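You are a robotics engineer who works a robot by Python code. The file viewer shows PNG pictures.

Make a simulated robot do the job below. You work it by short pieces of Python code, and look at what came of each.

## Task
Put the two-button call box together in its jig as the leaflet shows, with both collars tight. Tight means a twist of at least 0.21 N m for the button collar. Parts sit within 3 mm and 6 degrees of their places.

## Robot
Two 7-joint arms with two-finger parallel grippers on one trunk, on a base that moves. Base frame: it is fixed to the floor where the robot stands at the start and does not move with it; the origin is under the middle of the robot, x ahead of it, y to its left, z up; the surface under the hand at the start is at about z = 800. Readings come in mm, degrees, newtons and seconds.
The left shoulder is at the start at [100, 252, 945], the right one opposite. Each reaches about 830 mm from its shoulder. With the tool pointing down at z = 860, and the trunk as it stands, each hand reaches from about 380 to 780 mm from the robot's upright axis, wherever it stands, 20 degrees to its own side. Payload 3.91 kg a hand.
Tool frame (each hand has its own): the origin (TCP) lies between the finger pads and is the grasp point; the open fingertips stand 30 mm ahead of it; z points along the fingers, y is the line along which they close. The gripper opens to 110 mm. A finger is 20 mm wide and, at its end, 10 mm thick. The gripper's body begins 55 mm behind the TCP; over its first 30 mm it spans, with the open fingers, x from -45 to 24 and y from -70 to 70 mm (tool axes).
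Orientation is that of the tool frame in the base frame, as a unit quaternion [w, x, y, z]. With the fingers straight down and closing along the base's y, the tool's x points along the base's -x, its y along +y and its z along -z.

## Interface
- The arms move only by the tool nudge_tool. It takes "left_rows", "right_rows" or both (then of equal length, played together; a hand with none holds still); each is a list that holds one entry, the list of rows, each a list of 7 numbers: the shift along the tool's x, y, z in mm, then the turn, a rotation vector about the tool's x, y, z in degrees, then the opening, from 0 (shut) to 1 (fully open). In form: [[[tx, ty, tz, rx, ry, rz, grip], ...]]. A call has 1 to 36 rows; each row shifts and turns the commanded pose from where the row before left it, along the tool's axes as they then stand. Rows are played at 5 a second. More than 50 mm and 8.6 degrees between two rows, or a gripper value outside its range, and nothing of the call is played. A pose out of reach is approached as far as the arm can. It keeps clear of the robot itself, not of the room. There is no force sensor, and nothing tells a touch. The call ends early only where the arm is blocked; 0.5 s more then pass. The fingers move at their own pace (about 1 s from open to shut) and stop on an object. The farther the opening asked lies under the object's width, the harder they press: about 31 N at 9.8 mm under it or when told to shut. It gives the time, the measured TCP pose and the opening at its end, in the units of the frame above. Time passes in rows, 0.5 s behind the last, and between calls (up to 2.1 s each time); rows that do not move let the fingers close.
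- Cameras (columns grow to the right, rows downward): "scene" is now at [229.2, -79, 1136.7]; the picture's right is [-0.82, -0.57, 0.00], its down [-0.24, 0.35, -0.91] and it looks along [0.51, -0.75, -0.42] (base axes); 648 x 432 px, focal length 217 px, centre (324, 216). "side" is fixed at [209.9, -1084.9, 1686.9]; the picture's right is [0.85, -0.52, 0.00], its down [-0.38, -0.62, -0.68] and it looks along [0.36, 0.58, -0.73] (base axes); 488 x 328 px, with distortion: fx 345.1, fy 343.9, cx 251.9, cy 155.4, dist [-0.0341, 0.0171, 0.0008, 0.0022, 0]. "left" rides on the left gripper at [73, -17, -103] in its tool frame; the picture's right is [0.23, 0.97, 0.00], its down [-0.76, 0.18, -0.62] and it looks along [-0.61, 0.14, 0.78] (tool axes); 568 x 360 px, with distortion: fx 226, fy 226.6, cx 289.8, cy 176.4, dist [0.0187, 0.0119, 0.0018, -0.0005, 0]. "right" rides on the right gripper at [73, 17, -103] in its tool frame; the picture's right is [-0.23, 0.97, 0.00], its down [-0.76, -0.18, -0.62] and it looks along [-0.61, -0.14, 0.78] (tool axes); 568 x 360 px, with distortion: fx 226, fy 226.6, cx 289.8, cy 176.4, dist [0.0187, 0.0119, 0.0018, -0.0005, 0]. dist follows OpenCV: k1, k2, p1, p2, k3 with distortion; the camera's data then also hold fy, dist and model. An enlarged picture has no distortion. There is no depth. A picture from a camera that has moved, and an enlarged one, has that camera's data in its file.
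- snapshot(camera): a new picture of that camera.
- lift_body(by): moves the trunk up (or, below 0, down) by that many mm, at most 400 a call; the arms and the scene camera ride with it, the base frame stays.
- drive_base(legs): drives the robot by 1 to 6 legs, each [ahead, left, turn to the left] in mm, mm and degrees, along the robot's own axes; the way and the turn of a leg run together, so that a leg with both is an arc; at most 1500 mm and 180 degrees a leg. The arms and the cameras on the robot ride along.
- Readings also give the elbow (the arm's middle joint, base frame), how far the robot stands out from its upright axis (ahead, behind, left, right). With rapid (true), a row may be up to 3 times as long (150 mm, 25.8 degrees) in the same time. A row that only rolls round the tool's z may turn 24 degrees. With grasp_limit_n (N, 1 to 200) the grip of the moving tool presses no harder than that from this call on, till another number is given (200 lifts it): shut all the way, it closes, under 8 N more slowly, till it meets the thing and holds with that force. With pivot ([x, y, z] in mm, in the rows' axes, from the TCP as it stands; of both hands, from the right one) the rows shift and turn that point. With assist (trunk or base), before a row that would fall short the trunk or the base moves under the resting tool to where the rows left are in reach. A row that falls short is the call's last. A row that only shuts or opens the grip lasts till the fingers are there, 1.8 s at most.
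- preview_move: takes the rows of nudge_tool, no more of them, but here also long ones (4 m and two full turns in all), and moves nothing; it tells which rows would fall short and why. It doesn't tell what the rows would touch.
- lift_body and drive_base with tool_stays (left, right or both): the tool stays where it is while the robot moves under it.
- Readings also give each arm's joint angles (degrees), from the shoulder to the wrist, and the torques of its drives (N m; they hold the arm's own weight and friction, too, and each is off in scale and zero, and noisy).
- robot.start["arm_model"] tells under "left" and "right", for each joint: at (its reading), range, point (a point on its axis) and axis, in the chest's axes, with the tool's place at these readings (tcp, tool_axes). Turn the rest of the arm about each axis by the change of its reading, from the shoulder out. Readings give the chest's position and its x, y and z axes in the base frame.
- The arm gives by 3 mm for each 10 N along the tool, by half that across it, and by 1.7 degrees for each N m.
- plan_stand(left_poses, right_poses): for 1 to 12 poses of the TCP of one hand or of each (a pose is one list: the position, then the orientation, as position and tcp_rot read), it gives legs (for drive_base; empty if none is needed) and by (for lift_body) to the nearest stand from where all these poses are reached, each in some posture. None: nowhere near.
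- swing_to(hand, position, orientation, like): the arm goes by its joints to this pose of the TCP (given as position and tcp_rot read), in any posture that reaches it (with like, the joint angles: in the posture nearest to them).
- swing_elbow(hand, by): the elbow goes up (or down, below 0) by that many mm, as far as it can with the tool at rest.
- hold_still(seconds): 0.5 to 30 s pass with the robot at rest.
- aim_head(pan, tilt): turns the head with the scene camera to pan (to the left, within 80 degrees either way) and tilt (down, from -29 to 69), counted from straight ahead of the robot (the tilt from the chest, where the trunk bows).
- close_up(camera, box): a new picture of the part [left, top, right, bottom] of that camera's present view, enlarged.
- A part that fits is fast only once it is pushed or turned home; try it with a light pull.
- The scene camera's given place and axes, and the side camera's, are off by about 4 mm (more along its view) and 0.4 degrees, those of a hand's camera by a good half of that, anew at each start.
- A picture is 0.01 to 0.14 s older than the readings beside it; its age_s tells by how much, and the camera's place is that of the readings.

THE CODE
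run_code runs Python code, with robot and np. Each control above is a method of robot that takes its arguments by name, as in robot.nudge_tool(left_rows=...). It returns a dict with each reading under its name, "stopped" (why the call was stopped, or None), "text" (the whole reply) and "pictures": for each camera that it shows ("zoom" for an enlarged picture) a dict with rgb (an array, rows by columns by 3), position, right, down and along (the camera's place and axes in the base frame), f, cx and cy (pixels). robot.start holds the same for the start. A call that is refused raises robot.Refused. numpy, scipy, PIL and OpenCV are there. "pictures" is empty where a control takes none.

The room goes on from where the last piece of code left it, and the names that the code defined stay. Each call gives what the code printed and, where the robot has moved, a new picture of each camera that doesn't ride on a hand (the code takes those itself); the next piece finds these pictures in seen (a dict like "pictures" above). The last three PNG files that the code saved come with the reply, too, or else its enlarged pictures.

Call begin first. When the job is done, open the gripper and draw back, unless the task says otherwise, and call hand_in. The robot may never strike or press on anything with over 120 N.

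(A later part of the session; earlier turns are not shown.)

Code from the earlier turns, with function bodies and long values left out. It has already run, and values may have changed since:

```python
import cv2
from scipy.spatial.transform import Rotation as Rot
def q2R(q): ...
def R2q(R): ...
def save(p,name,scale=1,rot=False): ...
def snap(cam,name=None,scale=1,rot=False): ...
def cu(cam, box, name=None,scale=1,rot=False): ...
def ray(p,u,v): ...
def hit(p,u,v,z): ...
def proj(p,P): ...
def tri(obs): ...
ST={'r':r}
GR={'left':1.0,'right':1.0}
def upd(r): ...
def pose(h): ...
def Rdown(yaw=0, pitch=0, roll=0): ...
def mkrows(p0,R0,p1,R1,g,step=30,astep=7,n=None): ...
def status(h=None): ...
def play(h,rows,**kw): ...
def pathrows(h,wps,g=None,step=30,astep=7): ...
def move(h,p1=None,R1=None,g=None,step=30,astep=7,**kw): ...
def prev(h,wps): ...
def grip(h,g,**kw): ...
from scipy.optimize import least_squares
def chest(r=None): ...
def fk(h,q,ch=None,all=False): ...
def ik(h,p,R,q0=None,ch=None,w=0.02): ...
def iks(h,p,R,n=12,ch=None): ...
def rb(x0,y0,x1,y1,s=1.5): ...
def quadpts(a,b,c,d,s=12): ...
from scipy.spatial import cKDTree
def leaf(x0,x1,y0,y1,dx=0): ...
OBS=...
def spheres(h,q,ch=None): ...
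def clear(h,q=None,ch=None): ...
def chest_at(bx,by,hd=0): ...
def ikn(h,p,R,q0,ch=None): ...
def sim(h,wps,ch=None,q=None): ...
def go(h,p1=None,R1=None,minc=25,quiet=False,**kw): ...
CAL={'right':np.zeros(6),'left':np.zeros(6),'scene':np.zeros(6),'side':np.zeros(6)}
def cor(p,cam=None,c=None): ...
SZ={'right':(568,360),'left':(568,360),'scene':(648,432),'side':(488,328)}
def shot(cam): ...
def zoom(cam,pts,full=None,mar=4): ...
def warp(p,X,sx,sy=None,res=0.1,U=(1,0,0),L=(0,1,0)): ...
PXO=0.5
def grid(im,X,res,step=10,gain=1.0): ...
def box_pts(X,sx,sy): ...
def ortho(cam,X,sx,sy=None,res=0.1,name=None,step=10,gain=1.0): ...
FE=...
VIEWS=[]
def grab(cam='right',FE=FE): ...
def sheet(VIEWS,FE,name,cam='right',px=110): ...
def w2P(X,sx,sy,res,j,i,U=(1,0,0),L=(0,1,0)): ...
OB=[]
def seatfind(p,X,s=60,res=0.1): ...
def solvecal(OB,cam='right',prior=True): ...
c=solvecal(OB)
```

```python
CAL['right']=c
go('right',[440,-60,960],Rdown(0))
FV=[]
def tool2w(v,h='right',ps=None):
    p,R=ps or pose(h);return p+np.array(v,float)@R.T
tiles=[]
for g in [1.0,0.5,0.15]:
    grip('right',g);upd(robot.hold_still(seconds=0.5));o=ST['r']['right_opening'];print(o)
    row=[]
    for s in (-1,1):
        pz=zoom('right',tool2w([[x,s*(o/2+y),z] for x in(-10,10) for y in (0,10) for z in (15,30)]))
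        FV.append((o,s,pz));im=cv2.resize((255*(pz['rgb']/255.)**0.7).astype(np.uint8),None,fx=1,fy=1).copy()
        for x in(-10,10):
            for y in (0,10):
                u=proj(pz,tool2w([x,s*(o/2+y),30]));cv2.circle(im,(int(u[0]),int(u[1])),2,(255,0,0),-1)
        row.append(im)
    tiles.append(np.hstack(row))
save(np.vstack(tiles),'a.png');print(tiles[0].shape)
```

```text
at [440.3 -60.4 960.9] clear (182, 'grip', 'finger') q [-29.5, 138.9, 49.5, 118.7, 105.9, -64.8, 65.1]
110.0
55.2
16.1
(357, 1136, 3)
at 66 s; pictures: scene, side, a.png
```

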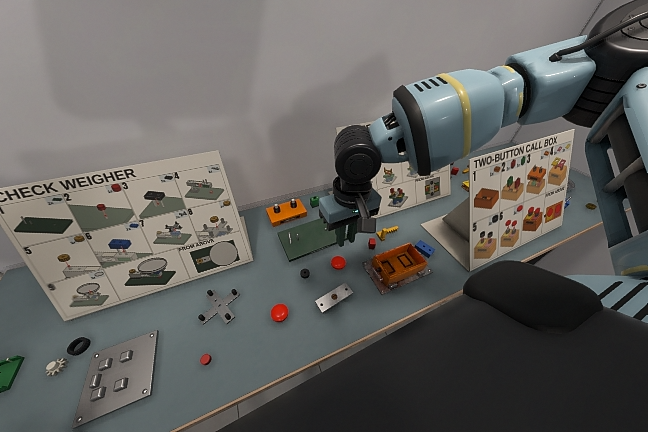

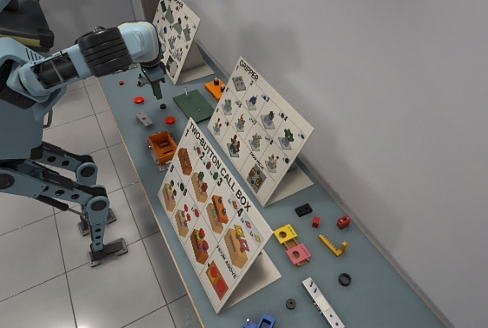

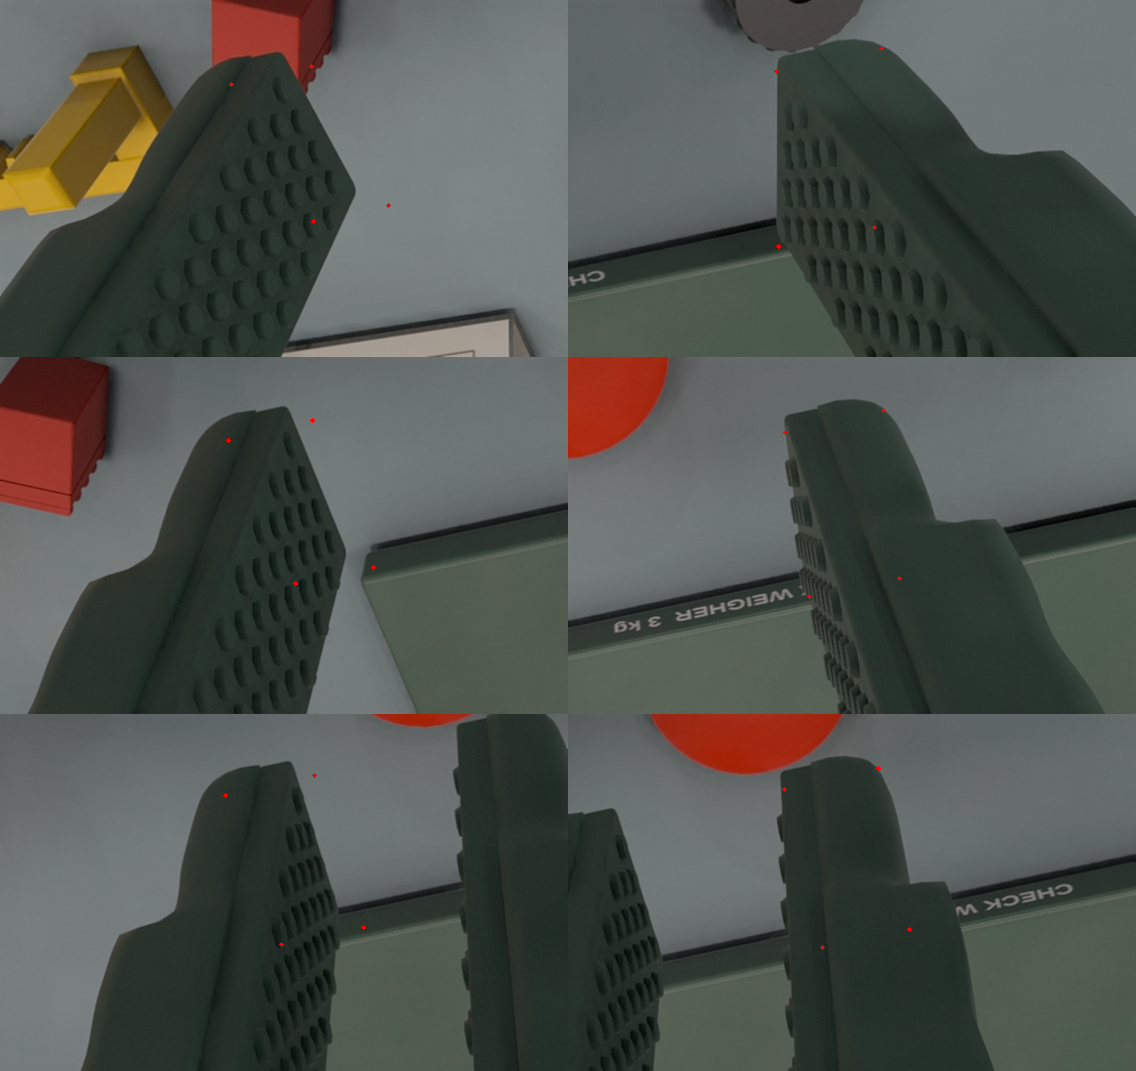

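```python
FO=[(0,1,(283,52)),(0,-1,(356,190)),(1,1,(210,57)),(1,-1,(211,238)),(2,1,(288,49)),(2,-1,(346,196)),(3,1,(216,58)),(4,1,(293,47)),(5,1,(212,57))]
# nominal camera in the tool frame, from many readings
def camtool(v):
    p,R=v['pose'];raw=v['full']['raw'];M=np.stack([raw['right'],raw['down'],raw['along']],1);return R.T@(raw['position']-p),R.T@M
ct=[camtool(v) for v in VIEWS];CT=np.mean([a for a,b in ct],0);CR=Rot.from_matrix([b for a,b in ct]).mean().as_matrix();print(CT,CR.round(4),np.std([a for a,b in ct],0))
def toolof(p):
    raw=p['raw'];M=np.stack([raw['right'],raw['down'],raw['along']],1);U,_,Vt=np.linalg.svd(M);R=U@Vt@CR.T;return raw['position']-R@CT,R
OB2=[(o[0],o[1],o[2],o[3],0.4 if o[1].startswith('seat') else o[4]) for o in OB if (o[0],o[1]) not in[(6,'seatG'),(7,'seatG'),(0,'seatR')]]
def solvecal2(OB):
    names=sorted(set(o[1] for o in OB));X0=np.array([tri([(cor(o[2]),*o[3]) for o in OB if o[1]==n])[0] for n in names]);nv=max(o[0] for o in OB)+1
    def res(q,X,uv):
        D=X-q['position'];zz=D@q['along'];return (np.array([D@q['right']/zz*q['f']+q['cx'],D@q['down']/zz*q['f']+q['cy']])-uv)*zz/q['f']
    def f(x):
        out=[];dv=x[9:9+3*nv].reshape(-1,3);XX=x[9+3*nv:].reshape(-1,3)
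        for i,k,p,uv,w in OB: out+=list(res(cor(p,c=x[:6]),XX[names.index(k)]+dv[i],uv)*w/0.15)
        for i,sx,uv in FO:
            o,s,p=FV[i];X=tool2w([sx*x[6],s*(o/2+x[7]),x[8]],ps=toolof(p));out+=list(res(cor(p,c=x[:6]),X,np.array(uv)+.5)/0.15)
        return np.r_[out,x[:3]/3,x[3:6]/0.5,(x[6]-10)/1,(x[7]-0.5)/1,(x[8]-29.8)/0.5,dv.ravel()/0.35]
    s=least_squares(f,np.r_[CAL['right'],10,.5,30,np.zeros(3*nv),X0.ravel()],loss='soft_l1',f_scale=2)
    e=f(s.x);cov=np.linalg.inv(s.jac.T@s.jac)
    print('cal',s.x[:9],'sd',np.sqrt(np.diag(cov))[:9],'rms',e[:2*len(OB)].std()*.15,'finger',(e[2*len(OB):2*len(OB)+2*len(FO)]*.15).round(2))
    print(s.x[9:9+3*nv].reshape(-1,3).T)
    for n,X in zip(names,s.x[9+3*nv:].reshape(-1,3)): print(n,X)
    return s.x[:6]
c=solvecal2(OB2)
```

```text
[  72.89   17.03 -102.06] [[-0.23 -0.76 -0.61]
 [ 0.97 -0.18 -0.14]
 [-0.   -0.62  0.78]] [1.03 1.   0.92]
cal [ 2.2   2.43  2.13 -0.47 -0.26 -0.2   9.77  0.85 29.66] sd [0.24 0.36 0.55 0.1  0.09 0.07 0.08 0.11 0.48] rms 0.08339423748983717 finger [-0.17 -0.13  0.19  0.15  0.05  0.11 -0.15 -0.55 -0.09 -0.05  0.18  0.02  0.04  0.13 -0.12 -0.05  0.04  0.13]
[[-0.19 -0.05 -0.11  0.29  0.49 -0.   -0.42 -0.09  0.15 -0.02]
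 [-0.01 -0.01 -0.15 -0.01 -0.07  0.09 -0.41  0.04  0.3   0.21]
 [-0.09  0.28 -0.11 -0.09  0.73 -0.18  0.01 -0.05 -0.18 -0.08]]
b1 [ 404.53 -314.35  815.5 ]
b2 [ 387.29 -319.94  815.43]
bar [383.67 -43.33 814.32]
sFL [ 431.85 -131.37  804.76]
sNL [ 345.54 -128.2   805.42]
sNR [ 339.81 -278.73  804.74]
seatG [ 393.43 -174.98  809.93]
seatR [ 390.8  -234.34  810.93]
at 66 s; pictures: none, as the robot has not moved
```

```python
grip('right',1.0)
A=[];B=[]
for i in range(12):
    d=[[1,0,0],[0,1,0],[0,0,-1],[-1,0,0],[0,-1,0],[0,0,1]][i%6]
    r=play('right',[[d[0],d[1],d[2],0,0,0,1.0]]);s=shot('right')
    ct.append(camtool({'pose':pose('right'),'full':s}))
    print(d,r['right_position'],toolof(s)[0],r['time_s'])
print(np.mean([a for a,b in ct],0),np.std([a for a,b in ct],0))
```

```text
[1, 0, 0] [439.3, -60.5, 960.1] [439.38 -62.46 960.33] 68.4
[0, 1, 0] [438.6, -61.0, 960.8] [438.77 -61.16 960.89] 68.8
[0, 0, -1] [438.7, -59.7, 961.0] [439.41 -60.82 961.04] 69.2
[-1, 0, 0] [439.7, -59.6, 959.8] [441.26 -60.17 961.59] 69.9
[0, -1, 0] [440.4, -61.7, 960.5] [439.31 -60.94 961.01] 70.5
[0, 0, 1] [438.7, -61.5, 960.7] [439.93 -62.38 960.44] 71.0
[1, 0, 0] [438.7, -61.4, 960.7] [439.93 -62.39 960.44] 71.3
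[0, 1, 0] [438.5, -60.0, 959.9] [439.52 -60.75 960.08] 71.8
[0, 0, -1] [439.7, -59.7, 961.2] [439.45 -61.83 961.31] 72.4
[-1, 0, 0] [439.8, -59.9, 960.9] [439.81 -61.1  962.6 ] 72.8
[0, -1, 0] [439.8, -61.9, 960.7] [440.98 -62.1  961.76] 73.4
[0, 0, 1] [438.6, -61.4, 959.9] [439.12 -62.34 960.62] 73.9
[  72.53   16.68 -102.36] [0.94 0.93 0.84]
at 74 s; pictures: scene, side
```

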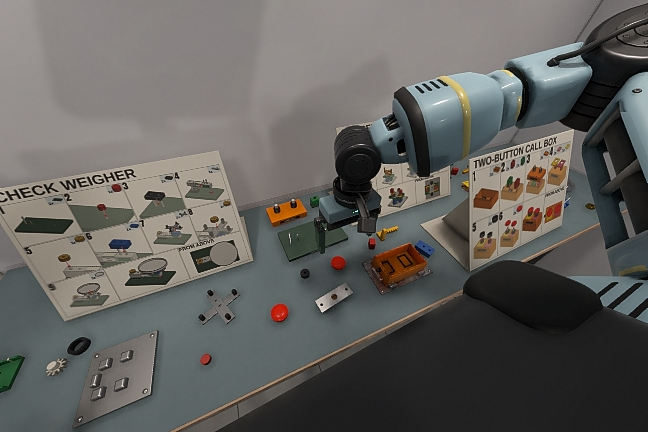

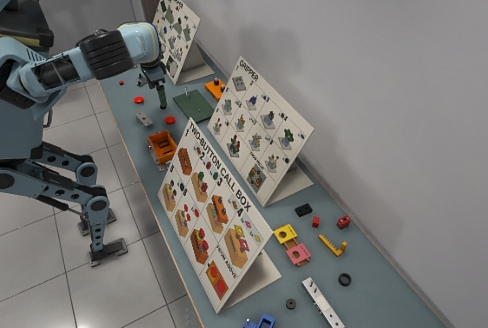

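```python
Xn=np.array([458,8,815.]);ref=None
for i in range(12):
    d=[[1,0,0],[0,1,0],[0,0,-1],[-1,0,0],[0,-1,0],[0,0,1]][i%6]
    r=play('right',[[d[0],d[1],d[2],0,0,0,1.0]])
    if i>=6: r=upd(robot.hold_still(seconds=1.0))
    z=zoom('right',box_pts([460,-60,815],60,60));im=warp(z,[460,-62,815],60,60,0.1).astype(float)
    m=(im[...,0]>2.2*im[...,1])&(im[...,0]>50);ii,jj=np.nonzero(m)
    P=w2P([460,-62,815],60,60,0.1,jj.mean(),ii.mean())
    print(d,r['right_position'],r['right_tcp_rot'],toolof(z)[0],z['raw']['position'],'cap',P[:2],r['time_s'],r['chest position'])
```

```text
[1, 0, 0] [438.4, -60.7, 960.4] [0.001, 0.001, 1.0, 0.0] [438.53 -61.56 959.42] [ 365.6  -44.2 1061.4] cap [460.71 -63.81] 74.4 [44.9, 152.1, 1151.7]
[0, 1, 0] [439.2, -59.2, 960.4] [0.001, 0.001, 1.0, 0.0] [440.12 -60.48 960.72] [ 367.2  -43.1 1062.7] cap [462.4  -63.76] 74.9 [44.9, 152.1, 1151.7]
[0, 0, -1] [438.9, -60.7, 961.5] [0.001, 0.001, 1.0, 0.0] [439.34 -61.26 961.64] [ 366.5  -44.  1063.7] cap [461.43 -64.56] 75.5 [44.9, 152.1, 1151.7]
[-1, 0, 0] [439.0, -60.8, 961.5] [0.001, 0.001, 1.0, 0.0] [439.44 -61.36 961.64] [ 366.6  -44.1 1063.7] cap [461.46 -64.59] 75.8 [44.9, 152.0, 1151.6]
[0, -1, 0] [440.7, -60.5, 962.1] [0.0, 0.001, 1.0, 0.0] [439.52 -62.99 961.96] [ 366.7  -45.5 1064. ] cap [461.31 -65.  ] 76.3 [45.0, 152.0, 1151.6]
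[0, 0, 1] [439.4, -61.2, 960.8] [0.001, 0.001, 1.0, 0.0] [439.34 -63.05 960.27] [ 366.5  -45.6 1062.3] cap [460.82 -64.74] 76.7 [44.9, 152.1, 1151.6]
[1, 0, 0] [437.9, -61.9, 960.8] [0.001, 0.001, 1.0, 0.0] [440.36 -62.23 960.97] [ 367.5  -44.9 1063. ] cap [462.88 -64.3 ] 78.4 [44.9, 152.1, 1151.7]
[0, 1, 0] [437.9, -60.4, 960.1] [0.001, 0.001, 1.0, 0.0] [439.14 -61.41 960.43] [ 366.2  -44.  1062.4] cap [461.75 -64.69] 79.7 [44.9, 152.1, 1151.7]
[0, 0, -1] [438.9, -60.2, 960.5] [0.001, 0.001, 1.0, 0.0] [438.57 -60.44 961.67] [ 365.7  -43.1 1063.7] cap [461.17 -63.65] 81.1 [44.9, 152.1, 1151.7]
[-1, 0, 0] [438.7, -60.5, 960.3] [0.001, 0.001, 1.0, 0.0] [439.02 -61.67 961.66] [ 366.2  -44.2 1063.7] cap [460.71 -64.62] 82.6 [44.9, 152.1, 1151.7]
[0, -1, 0] [438.7, -60.5, 960.3] [0.001, 0.001, 1.0, 0.0] [439.02 -61.67 961.66] [ 366.2  -44.2 1063.7] cap [460.7  -64.61] 83.9 [44.9, 152.1, 1151.7]
[0, 0, 1] [438.7, -60.5, 960.3] [0.001, 0.001, 1.0, 0.0] [439.02 -61.67 961.66] [ 366.2  -44.2 1063.7] cap [460.7  -64.61] 85.2 [44.9, 152.1, 1151.7]
at 85 s; pictures: scene, side, 261_zoom.png, 265_zoom.png, 269_zoom.png
```

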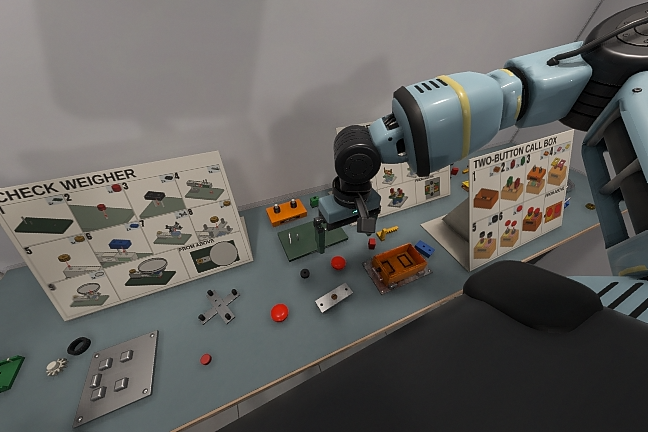

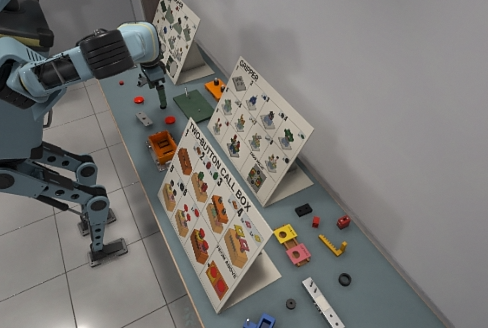

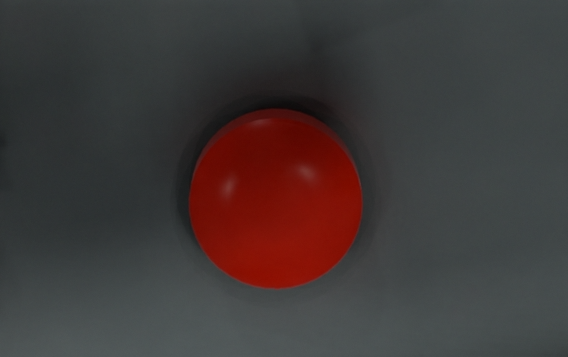

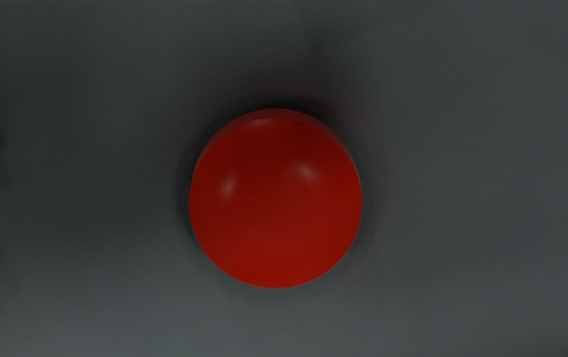

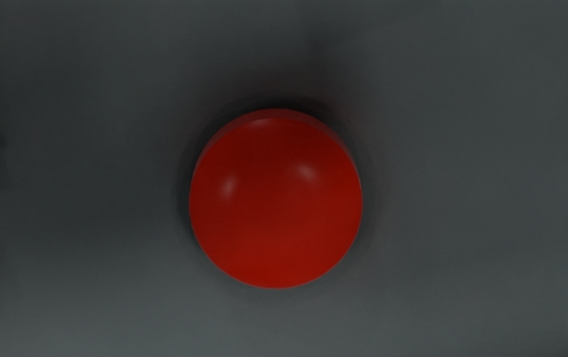

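```python
CT=np.array([72.8,16.9,-102.5]);CAL['right']=solvecal2(OB2)
def fixpose(p,tp,tR):
    # picture p with the camera put where a tool pose (tp,tR) says
    q=dict(p);M=tR@CR;q['raw']={'position':tp+tR@CT,'right':M[:,0],'down':M[:,1],'along':M[:,2]};return cor(q)
P0=np.array([439.,-61,960.5]);R0=Rdown(0)
def capxy():
    z=fixpose(zoom('right',box_pts([460,-60,815],60,60)),P0,R0);im=warp(z,[460,-62,815],60,60,0.1).astype(float)
    m=(im[...,0]>2.2*im[...,1])&(im[...,0]>50);ii,jj=np.nonzero(m);return w2P([460,-62,815],60,60,0.1,jj.mean(),ii.mean())[:2]
c0=capxy();cum=np.zeros(2)
for d,mode in [((0,1),0),((0,1),0),((0,1),0),((0,-1),0),((0,-1),0),((0,-1),0),((3,0),0),((-3,0),0),((0,0.5),1),((0,0.5),1),((0.5,0),1),((0.5,0),1),((-1,-1),1),((0,0),1),((0,0),2),((1,0),2),((0,1),2)]:
    t=[-d[0],d[1],0,0,0,0,1.0];Z=[0,0,0,0,0,0,1.0]
    rows=[t] if mode==0 else ([[t[0],t[1],-8,0,0,0,1.0],Z,[0,0,8,0,0,0,1.0],Z] if mode==1 else [t,Z,Z,Z,Z])
    r=play('right',rows);cum+=d
    print(mode,'cmd',cum,'true',c0-capxy(),r['time_s'])
save(np.zeros((8,8,3),np.uint8),'a.png')
```

```text
cal [ 2.4   2.08  2.39 -0.47 -0.29 -0.21  9.77  0.85 29.62] sd [0.24 0.37 0.55 0.1  0.09 0.07 0.08 0.11 0.49] rms 0.0827483392109935 finger [-0.17 -0.13  0.2   0.15  0.06  0.1  -0.13 -0.54 -0.08 -0.05  0.18  0.02  0.04  0.13 -0.12 -0.05  0.03  0.13]
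[[-0.22 -0.09 -0.15  0.27  0.57  0.02 -0.38 -0.05  0.14 -0.02]
 [ 0.01 -0.01 -0.17 -0.02 -0.08  0.11 -0.41  0.03  0.26  0.24]
 [-0.09  0.27 -0.12 -0.1   0.72 -0.17 -0.01 -0.07 -0.18 -0.03]]
b1 [ 404.54 -314.48  814.83]
b2 [ 387.28 -320.08  814.76]
bar [383.69 -43.13 813.6 ]
sFL [ 431.91 -131.28  804.07]
sNL [ 345.5  -128.09  804.73]
sNR [ 339.74 -278.79  804.1 ]
seatG [ 393.42 -174.94  809.31]
seatR [ 390.81 -234.38  810.27]
0 cmd [0. 1.] true [-0.02  0.01] 85.5
0 cmd [0. 2.] true [-0.22  1.01] 85.9
0 cmd [0. 3.] true [0.29 1.91] 86.3
0 cmd [0. 2.] true [0.56 1.19] 86.8
0 cmd [0. 1.] true [-0.03  0.18] 87.4
0 cmd [0. 0.] true [ 0.26 -0.48] 88.2
0 cmd [3. 0.] true [ 3.14 -0.81] 88.7
0 cmd [0. 0.] true [-0.23 -0.42] 89.2
1 cmd [0.  0.5] true [-0.03 -0.49] 90.2
1 cmd [0. 1.] true [-0.36  0.83] 91.1
1 cmd [0.5 1. ] true [0.45 0.44] 92.1
1 cmd [1. 1.] true [0.99 0.16] 93.2
1 cmd [0. 0.] true [ 0.23 -0.71] 94.1
1 cmd [0. 0.] true [-0.   -0.69] 95.1
2 cmd [0. 0.] true [-0.01 -0.67] 96.2
2 cmd [1. 0.] true [ 0.87 -1.11] 97.3
2 cmd [1. 1.] true [1.36 0.14] 98.4
at 98 s; pictures: scene, side, a.png
```

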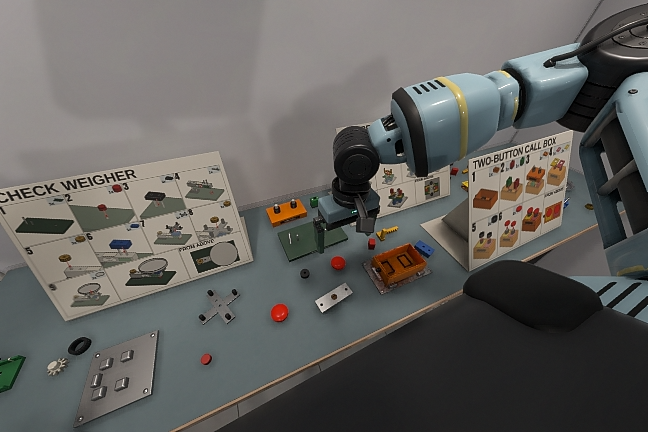

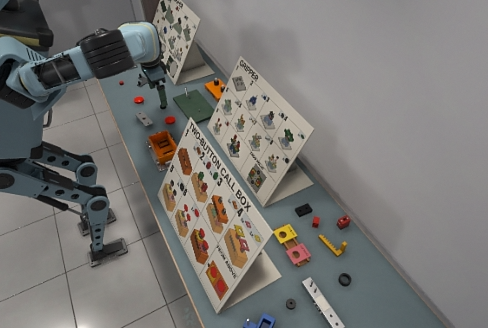

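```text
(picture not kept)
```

```python
CMD={}
def rd(h):
    r=ST['r']; return np.array(r[h+'_position'],float), q2R(r[h+'_tcp_rot'])
def meas(h='right'):
    p,R=rd(h)
    if h=='right':
        p2,R2=toolof(cor(snap('right'),'right'));return (p+p2)/2,R2
    return p,R
def sync(h=None):
    for hh in ([h] if h else ['left','right']): CMD[hh]=meas(hh)
def pose(h): return CMD[h][0].copy(),CMD[h][1].copy()
def play(h,rows,fuse=0.0,pivot=None,**kw):
    for i in range(0,len(rows),36):
        ch=rows[i:i+36]
        r=upd(robot.nudge_tool(**{h+'_rows':[ch]},**kw));GR[h]=ch[-1][6]
        p,R=CMD[h]
        for w in ch:
            p=p+R@np.array(w[:3]);R=R@Rot.from_rotvec(np.radians(w[3:6])).as_matrix()
        CMD[h]=(p,R)
        if r['stopped']:
            print('STOPPED',r['stopped'],r['text'][-300:]);sync(h);return r
    if fuse:
        pm,Rm=meas(h)
        if np.linalg.norm(pm-p)>3: print('off by',pm-p);fuse=1
        CMD[h]=(p+fuse*(pm-p),R@Rot.from_rotvec(fuse*Rot.from_matrix(R.T@Rm).as_rotvec()).as_matrix())
    return r
def move(h,p1=None,R1=None,g=None,step=30,astep=7,settle=2,**kw):
    rows=pathrows(h,[(p1,R1)],g,step,astep);rows+=[[0,0,0,0,0,0,rows[-1][6]]]*settle
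    return play(h,rows,**kw)
def go(h,p1=None,R1=None,minc=25,quiet=False,fuse=0.3,**kw):
    w,e,q=sim(h,[(p1,R1)])
    rows=pathrows(h,[(p1,R1)],step=50,astep=8.5)
    t=robot.preview_move(**{h+'_rows':[rows[:36]]})['text']
    if w[0]<minc or 'every row is in reach' not in t:
        raise Exception(f'not moved: {w} {e} {q} {t}')
    r=move(h,p1,R1,fuse=fuse,**kw)
    if r['stopped']: status(h);raise Exception('stopped')
    if not quiet: print('at',pose(h)[0],'clear',clear(h)[0],'q',r[h+'_joint angles'])
    return r
def yawof(R): return np.degrees(np.arctan2(-R[0,1],R[1,1]))
def dev(h='right'):
    p,R=pose(h);pm,Rm=meas(h);return pm-p,np.degrees(Rot.from_matrix(Rm@R.T).as_rotvec())
_zoom0=zoom
def zoomf(pts,free=True,mar=4):
    z=_zoom0('right',pts,mar=mar);tp,tR=toolof(z);pr,_=rd('right');pc,_=pose('right')
    est=(tp+pr+pc)/3 if free else (tp+pr)/2
    z=fixpose(z,est,tR);z['tool']=(est,tR);return z
sync()
BV=[]
for p,R in [([392,-200,920],Rdown(-90)),([392,-204,920],Rdown(0)),([392,-204,920],Rdown(88))]:
    go('right',p,R);print(dev())
    BV.append(zoomf(box_pts([388,-204,845],90,135)))
X=[388,-204,848]
save(np.vstack([grid(warp(p,X,90,150,0.25),X,0.25,10,1.3) for p in BV]),'a.png')
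```

```text
at [ 392.08 -200.13  919.57] clear (118, 'call', 'fore') q [-19.2, 113.7, 31.2, 126.0, 94.0, -66.8, 139.8]
(array([ 0.19, -0.31, -1.01]), array([0.11, 0.02, 0.16]))
at [ 392.36 -203.52  919.72] clear (96, 'call', 'rail') q [-21.0, 112.6, 33.2, 125.4, 93.7, -68.0, 49.4]
(array([ 0.84,  1.12, -0.65]), array([ 0.24, -0.02,  0.11]))
at [ 392.31 -203.8   919.41] clear (80, 'call', 'cam') q [-20.6, 112.5, 33.4, 125.8, 93.2, -68.4, -38.5]
(array([ 0.72,  0.48, -1.39]), array([-0.09, -0.18,  0.24]))
at 108 s; pictures: scene, side, a.png
```

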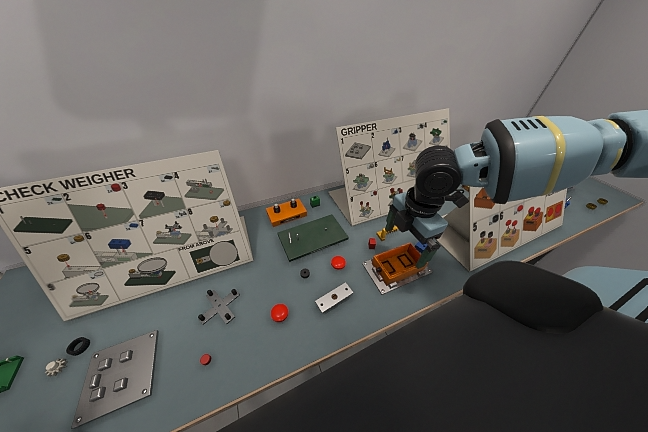

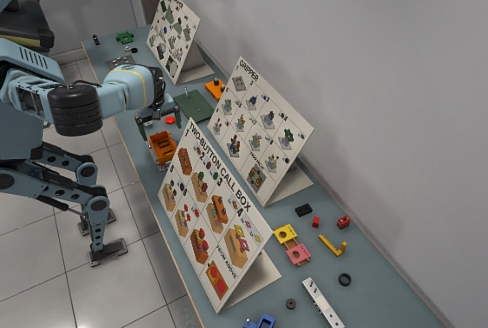

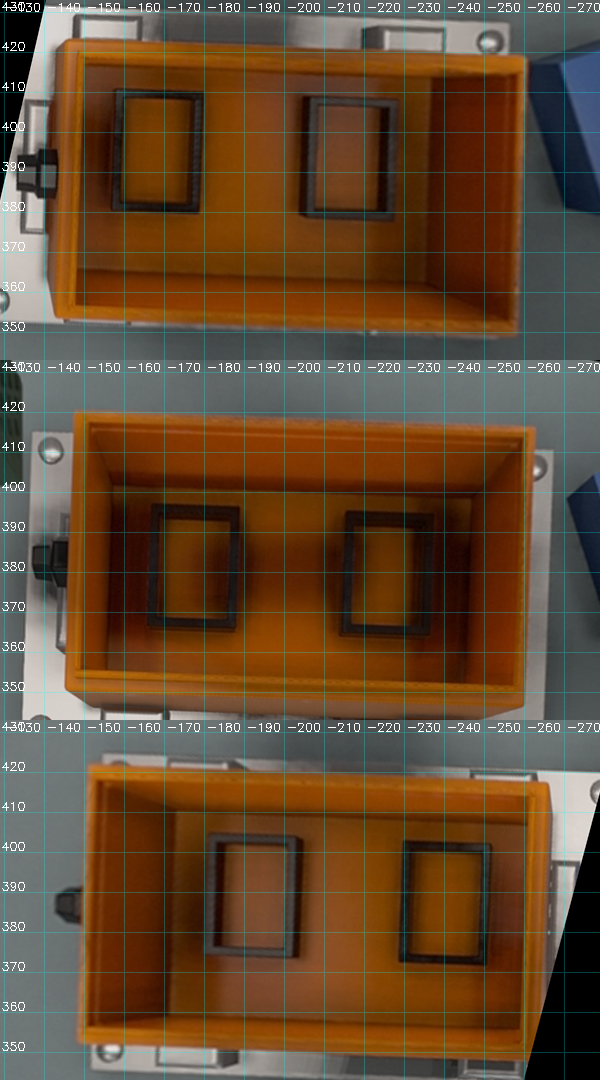

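```python
def Rz(a): return Rot.from_euler('z',a,degrees=True).as_matrix()
def rect(c,yaw,lx,ly,z): return np.array([[c[0],c[1],z]])+np.array([[lx/2,ly/2,0],[lx/2,-ly/2,0],[-lx/2,-ly/2,0],[-lx/2,ly/2,0]])@Rz(yaw).T
def circ(c,d,z,n=48): t=np.linspace(0,2*np.pi,n,endpoint=False);return np.c_[c[0]+d/2*np.cos(t),c[1]+d/2*np.sin(t),np.full(n,z)]
def over(p,polys,scale=1.6,gain=1.4,dots=True):
    im=cv2.resize((255*(p['rgb']/255.)**(1/gain)).astype(np.uint8),None,fx=scale,fy=scale,interpolation=cv2.INTER_CUBIC).copy()
    cols=[(0,255,255),(0,255,0),(255,0,255),(255,255,255),(80,120,255),(255,255,0)]
    for n,P in enumerate(polys):
        P=np.array(P,float)
        if len(P)<=8: P=np.vstack([np.linspace(P[i],P[(i+1)%len(P)],12,endpoint=False) for i in range(len(P))])
        for u in np.atleast_2d(proj(p,P))*scale-0.5: cv2.circle(im,(int(u[0]*16),int(u[1]*16)),16,cols[n%6],-1,cv2.LINE_AA,4)
    return im
BC=np.array([386.3,-204.9]);BY=-2.15
def seatc(s): return BC+(Rz(BY)@np.array([6,30*s,0]))[:2]
M=[rect(BC,BY,72,120,841),rect(BC,BY,62,110,844),rect(seatc(1),BY,36.6,26.6,812),rect(seatc(-1),BY,36.6,26.6,812)]
for n,p in zip('abc',BV): save(over(p,M,1.8),n+'.png')
```

```text
at 108 s; pictures: a.png, b.png, c.png
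```

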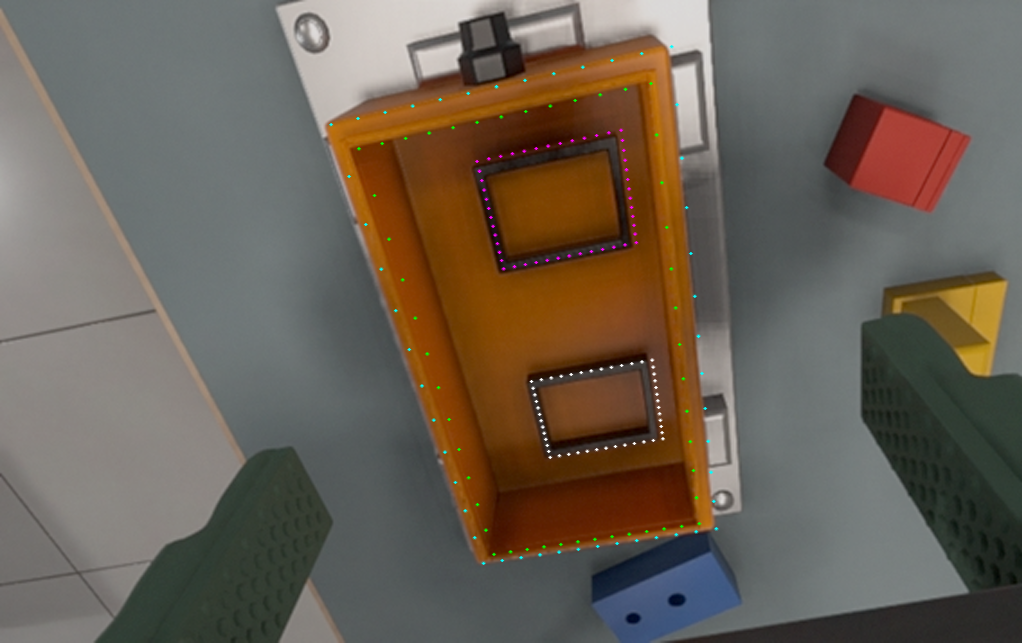

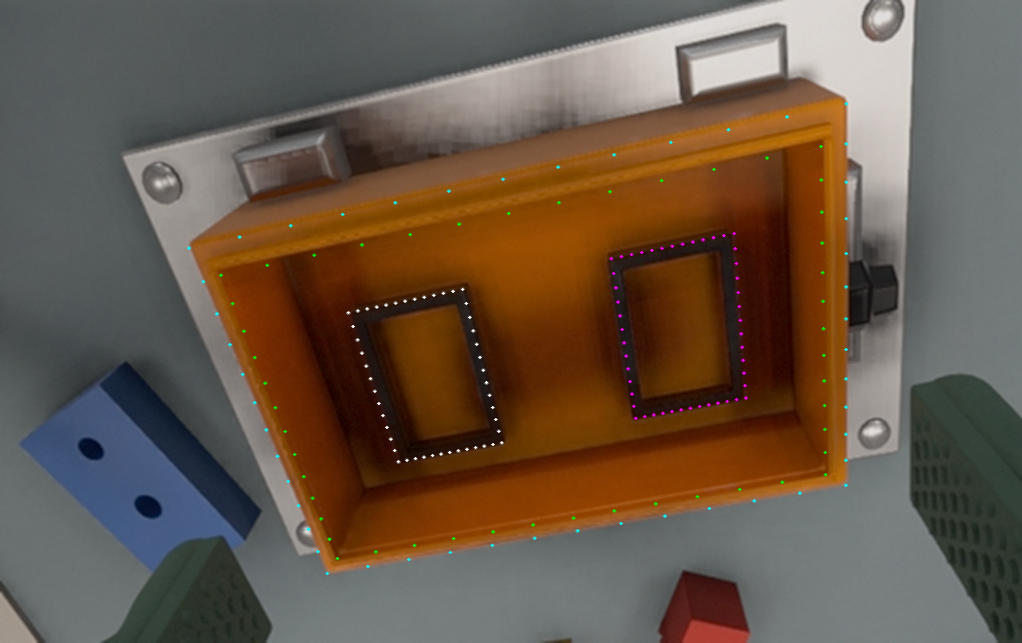

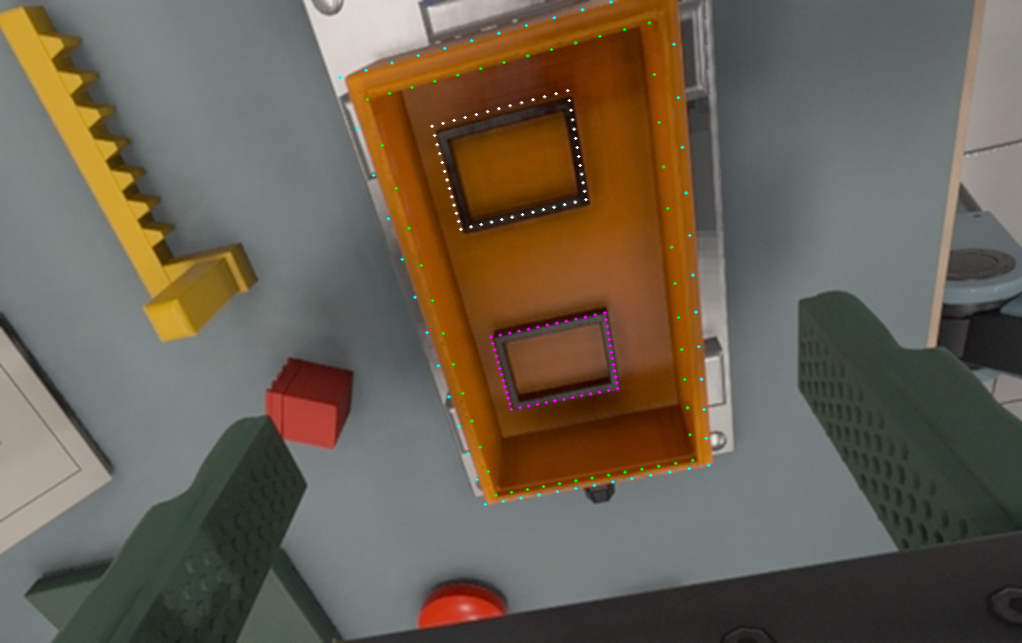

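```python
# corner order of rect: (+,+),(+,-),(-,-),(-,+)
PK={0:{'box':[(666,47),(713,528),(482,563),(328,123)],'G':[(616,137),(632,245),(500,272),(473,168)],'R':[(648,361),(659,440),(548,457),(529,381)]},
1:{'box':[(846,483),(330,572),(191,244),(846,99)],'G':[(745,398),(634,419),(609,259),(731,234)],'R':[(504,442),(400,463),(351,312),(468,288)]},
2:{'box':[(487,503),(348,75),None,(710,464)],'R':[(463,232),(436,131),(572,97),(588,204)],'G':[(512,410),(494,338),(607,314),(619,390)]}}
def resid(q,X,uv):
    D=X-q['position'];zz=D@q['along'];return (np.array([D@q['right']/zz*q['f']+q['cx'],D@q['down']/zz*q['f']+q['cy']])-uv)*zz/q['f']
def f(x):
    c=x[:2];yw=x[2];out=[]
    sc=lambda s:c+(Rz(yw)@np.array([x[6],x[7]*s,0]))[:2]
    m={'box':rect(c,yw,x[3],x[4],x[5]),'G':rect(sc(1),yw,x[8],x[9],x[10]),'R':rect(sc(-1),yw,x[8],x[9],x[10])}
    dv=x[11:].reshape(3,3)
    for i in PK:
        for k in PK[i]:
            for X,uv in zip(m[k],PK[i][k]):
                if uv: out+=list(resid(BV[i],X+dv[i],(np.array(uv)+.5)/1.8)/0.25)
    return np.r_[out,dv.ravel()/0.4]
s=least_squares(f,np.r_[386,-205,-2,72,120,841,6,30,36,26,812,np.zeros(9)]);print(s.x,f(s.x).std()*.25)
BC=s.x[:2].copy();BY=s.x[2]
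print(seatc(1),seatc(-1))
for b in [(60,150),(100,150),(100,250),(130,200)]:
    ch=chest_at(*b)
    for p,yw in [((720,-97,850),90),((720,-97,850),-90),((706,8,850),90),((392,-175,850),0)]:
        q,e=ikn('right',np.array(p,float),Rdown(yw),[-20,120,30,90,100,-70,49-yw],ch);print(b,p,yw,q.round(0),round(e,1),clear('right',q,ch))
```

```text
[ 385.61 -204.58   -2.16   71.65  119.57  841.11    5.89   29.17   36.1    26.14  814.63   -0.01    0.05    0.01    0.11    0.13    0.03   -0.11
   -0.18   -0.04] 0.24718449675178575
[ 392.74 -174.83] [ 390.48 -234.79]
(60, 150) (720, -97, 850) 90 [-66. 147.  76.  67.  93. -67. -56.] 32.1 [(-12, 'grip', 'cam'), (38, 'wall', 'rail')]
(60, 150) (720, -97, 850) -90 [-66. 147.  76.  67.  93. -67. 124.] 32.0 [(0, 'grip', 'wrist'), (38, 'wall', 'rail')]
(60, 150) (706, 8, 850) 90 [-66. 147.  77.  81.  89. -60. -41.] 65.9 [(25, 'grip', 'cam'), (64, 'call', 'upper')]
(60, 150) (392, -175, 850) 0 [-29. 114.  27. 135.  77. -59.  65.] 0.1 [(97, 'call', 'fore'), (168, 'grip', 'finger')]
(100, 150) (720, -97, 850) 90 [-66. 147.  76.  70.  93. -73. -53.] 8.7 [(-1, 'grip', 'cam'), (19, 'wall', 'rail')]
(100, 150) (720, -97, 850) -90 [-66. 147.  76.  70.  93. -73. 127.] 8.7 [(7, 'grip', 'fore'), (19, 'wall', 'rail')]
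(100, 150) (706, 8, 850) 90 [-66. 147.  77.  85.  88. -65. -37.] 46.1 [(34, 'grip', 'cam'), (55, 'wall', 'rail')]
(100, 150) (392, -175, 850) 0 [-27. 107.  24. 142.  71. -64.  68.] 0.1 [(87, 'call', 'fore'), (168, 'grip', 'finger')]
(100, 250) (720, -97, 850) 90 [-54. 146.  48.  63. 116. -63. -70.] 0.1 [(-4, 'grip', 'cam'), (12, 'wall', 'rail')]
(100, 250) (720, -97, 850) -90 [-54. 146.  48.  63. 116. -63. 110.] 0.1 [(12, 'wall', 'rail'), (15, 'grip', 'wrist')]
(100, 250) (706, 8, 850) 90 [-66. 147.  76.  72.  93. -74. -51.] 2.6 [(28, 'wall', 'rail'), (72, 'grip', 'cam')]
(100, 250) (392, -175, 850) 0 [-31.  78.  39. 134.  73. -81.  36.] 0.1 [(126, 'call', 'fore'), (167, 'grip', 'finger')]
(130, 200) (720, -97, 850) 90 [-50. 147.  47.  76. 112. -59. -58.] 0.1 [(-4, 'grip', 'cam'), (12, 'wall', 'rail')]
(130, 200) (720, -97, 850) -90 [-50. 147.  47.  76. 112. -59. 122.] 0.1 [(10, 'grip', 'fore'), (12, 'wall', 'rail')]
(130, 200) (706, 8, 850) 90 [-66. 147.  76.  83.  90. -73. -40.] 7.9 [(31, 'wall', 'rail'), (65, 'grip', 'fore')]
(130, 200) (392, -175, 850) 0 [-31.  81.  34. 144.  68. -81.  48.] 0.1 [(108, 'call', 'fore'), (167, 'grip', 'finger')]
at 108 s; pictures: none, as the robot has not moved
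```

```python
def seatc(s): return BC+(Rz(BY)@np.array([5.9,29.1*s,0]))[:2]
go('right',[400,-150,1020],Rdown(0))
def drive(legs):
    r=upd(robot.drive_base(legs=legs));r=r if r['stopped'] else upd(robot.hold_still(seconds=0.7));sync();print('base',r['robot x, y, heading'],r['stopped'],'R',pose('right')[0],'L',pose('left')[0],clear('right')[0],clear('left')[0]);return r
def drive_to(x,y,hd=0):
    b=ST['r']['robot x, y, heading'];d=Rz(-b[2])@np.array([x-b[0],y-b[1],0]);return drive([[float(d[0]),float(d[1]),float(hd-b[2])]])
drive_to(110,250)
upd(robot.aim_head(pan=-25,tilt=45));
go('right',[620,-20,990],Rdown(0,15))
pr=shot('right');save(pr,'a.png',1.5,True)
```

```text
at [ 400.5  -149.69 1019.69] clear (157, 'call', 'rail') q [-10.5, 123.4, 39.1, 125.2, 110.5, -73.5, 53.2]
base [108.9, 250.3, 0.2] None R [ 508.    -48.23 1018.88] L [ 485.2  631.8 1168.3] (156, 'grip', 'finger') (226, 'weigh', 'finger')
at [619.96 -19.91 990.06] clear (96, 'grip', 'finger') q [-21.6, 134.8, 40.7, 113.3, 97.7, -56.3, 57.7]
at 117 s; pictures: scene, side, a.png
```

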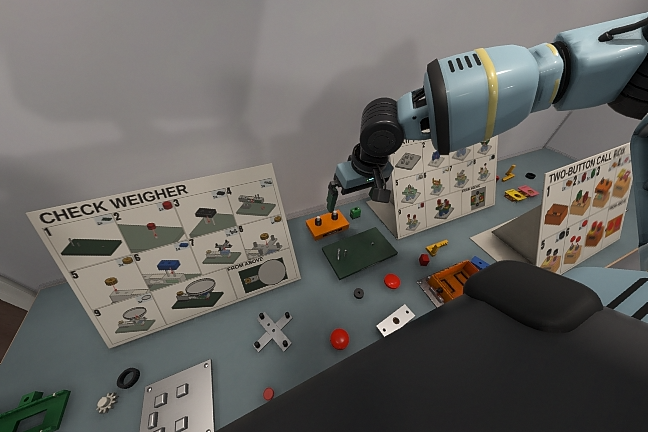

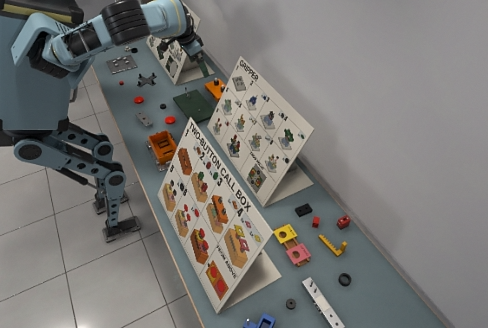

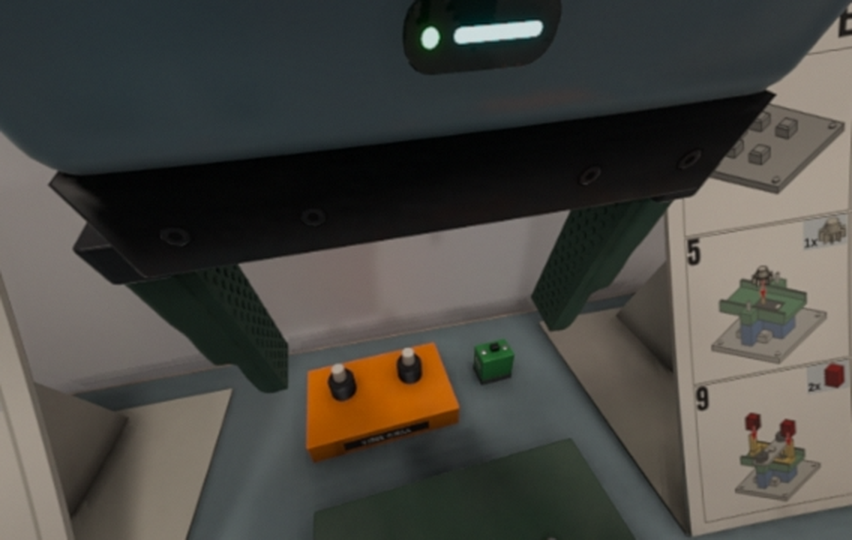

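```python
def rp(p,u,v,s=1.5): return (568-u/s,360-v/s)
print('leaf BL',hit(pr,*rp(pr,692,534),801),'base back',hit(pr,*rp(pr,540,324),801),'weigh base back',hit(pr,*rp(pr,232,390),801),'wall',hit(pr,*rp(pr,400,331),800),hit(pr,*rp(pr,400,320),800))
GV=[zoomf(box_pts([720,-97,815],50,60))];LV=[zoomf(box_pts([706,8,830],100,140))]
go('right',[700,-30,930],Rdown(0,10))
GV.append(zoomf(box_pts([720,-97,815],50,60)));LV.append(zoomf(box_pts([706,8,830],100,140)))
pr2=shot('right');save(pr2,'a.png',1.5,True)
X=[722,-98,832]
save(np.hstack([grid(warp(p,X,60,60,0.12),X,0.12,10,1.3) for p in GV]),'b.png')
```

```text
leaf BL [ 570.35 -172.15  801.  ] base back [ 760.3  -176.55  801.  ] weigh base back [760.63 141.46 801.  ] wall [793.12 -26.93 800.  ] [810.27 -30.11 800.  ]
at [700.16 -29.78 929.73] clear (61, 'grip', 'rail') q [-41.4, 140.5, 51.5, 89.1, 101.3, -59.8, 43.4]
at 119 s; pictures: scene, side, a.png, b.png
```

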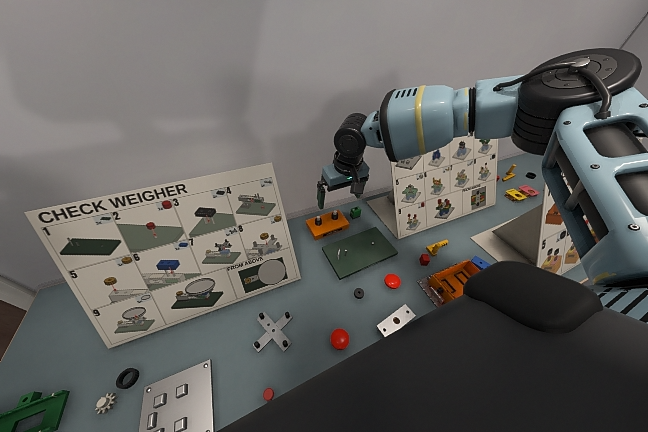

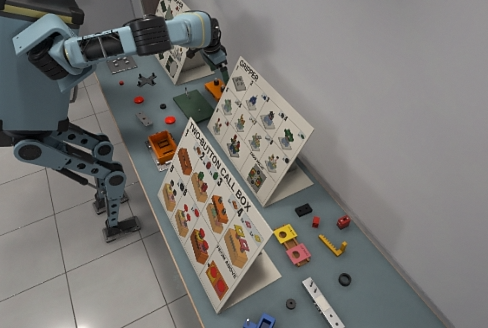

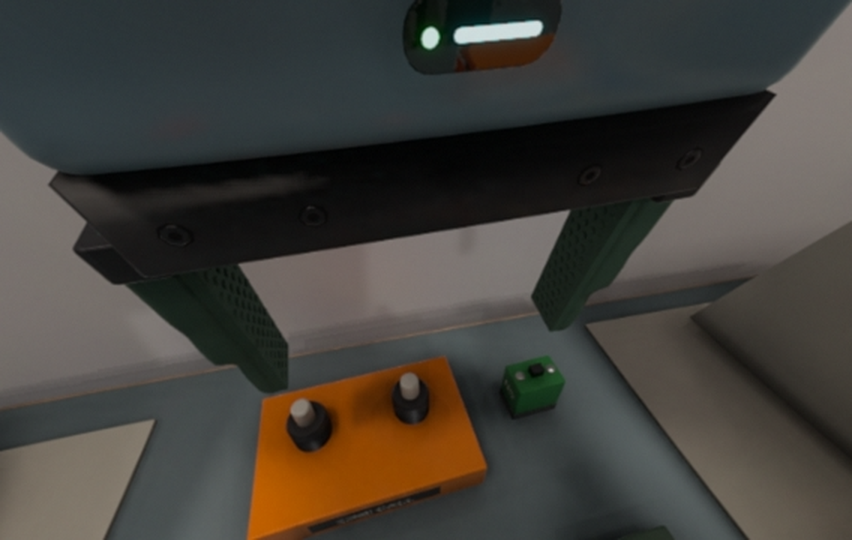

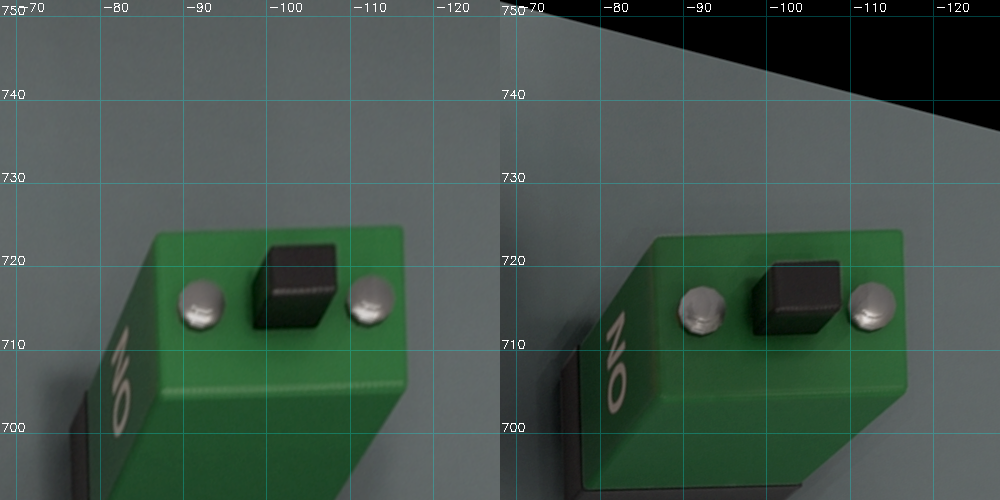

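```python
OBS['grip']=leaf(570,720,-172,-590,-8);OBS['weigh']=leaf(570,715,563,141,0);OBS['wall']=quadpts((808,-1400,800),(808,800,800),(808,800,1500),(808,-1400,1500),15)
TREE={k:cKDTree(v) for k,v in OBS.items()}
def tipto(tip,R): return np.array(tip,float)-30*R[:,2]
Gc=np.array([713.3,-101.2]);Gy=1.7
for pt in (0,8,12,16):
    R=Rdown(Gy-90,pt)
    print(pt,sim('right',[([690,-30,950],Rdown(Gy-90,pt)),(tipto([*Gc,880],R),R),(tipto([*Gc,818],R),R)]))
R=Rdown(Gy-90,12)
prev('right',[([690,-30,950],R),(tipto([*Gc,880],R),R),(tipto([*Gc,818],R),R)]);print(ST['r']['right_elbow'])
```

```text
0 ((19, 'grip', 'wrist'), np.float64(0.0), array([-51., 144.,  44.,  69., 116., -60., 110.]))
8 ((22, 'wall', 'rail'), np.float64(0.0), array([-52., 146.,  48.,  71., 105., -64., 119.]))
12 ((22, 'wall', 'rail'), np.float64(0.0), array([-54., 146.,  52.,  71.,  99., -68., 123.]))
16 ((23, 'wall', 'rail'), np.float64(0.0), array([-57., 146.,  56.,  72.,  92., -72., 126.]))
15 every row is in reach
[427.2, -194.3, 1225.6]
at 119 s; pictures: scene, side
```

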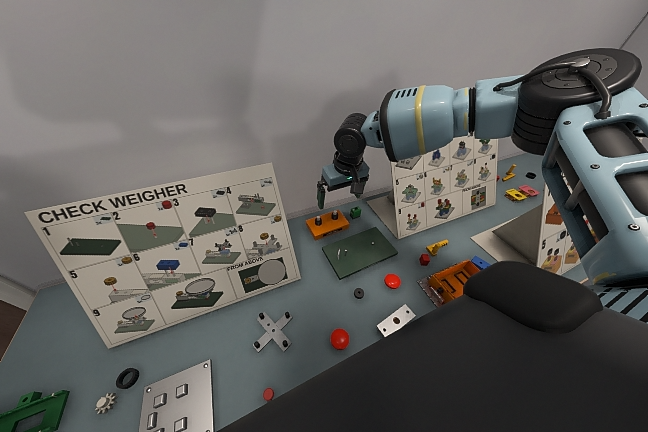

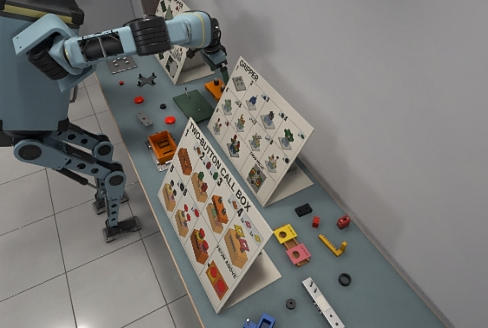

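```python
grip('right',42/110)
R=Rdown(Gy-90,10)
go('right',[680,-20,960],R,minc=20)
go('right',tipto([Gc[0],Gc[1]+35,890],R),R,minc=18)
GV.append(zoomf(box_pts([713,-101,820],50,60)))
go('right',tipto([Gc[0],Gc[1]+3,860],R),R,minc=18,step=15)
GV.append(zoomf(box_pts([713,-101,820],50,60)))
X=[713,-101,834]
save(np.hstack([grid(warp(p,X,50,50,0.1),X,0.1,10,1.3) for p in GV[2:]]),'b.png')
cu('side',[190,40,270,120],'a.png',1.5)
print(clear('right'),ST['r']['right_elbow'])
```

```text
at [679.94 -20.19 960.03] clear (44, 'weigh', 'cam') q [-42.4, 144.9, 57.8, 86.3, 101.8, -79.2, 133.7]
at [713.09 -61.04 919.47] clear (22, 'wall', 'rail') q [-48.3, 145.6, 56.3, 75.4, 100.9, -75.4, 124.8]
at [713.16 -93.21 889.31] clear (22, 'wall', 'rail') q [-50.9, 143.3, 54.8, 73.6, 99.6, -72.2, 121.5]
[(22, 'wall', 'rail'), (52, 'grip', 'body')] [452.0, -180.0, 1186.1]
at 125 s; pictures: scene, side, b.png, a.png
```

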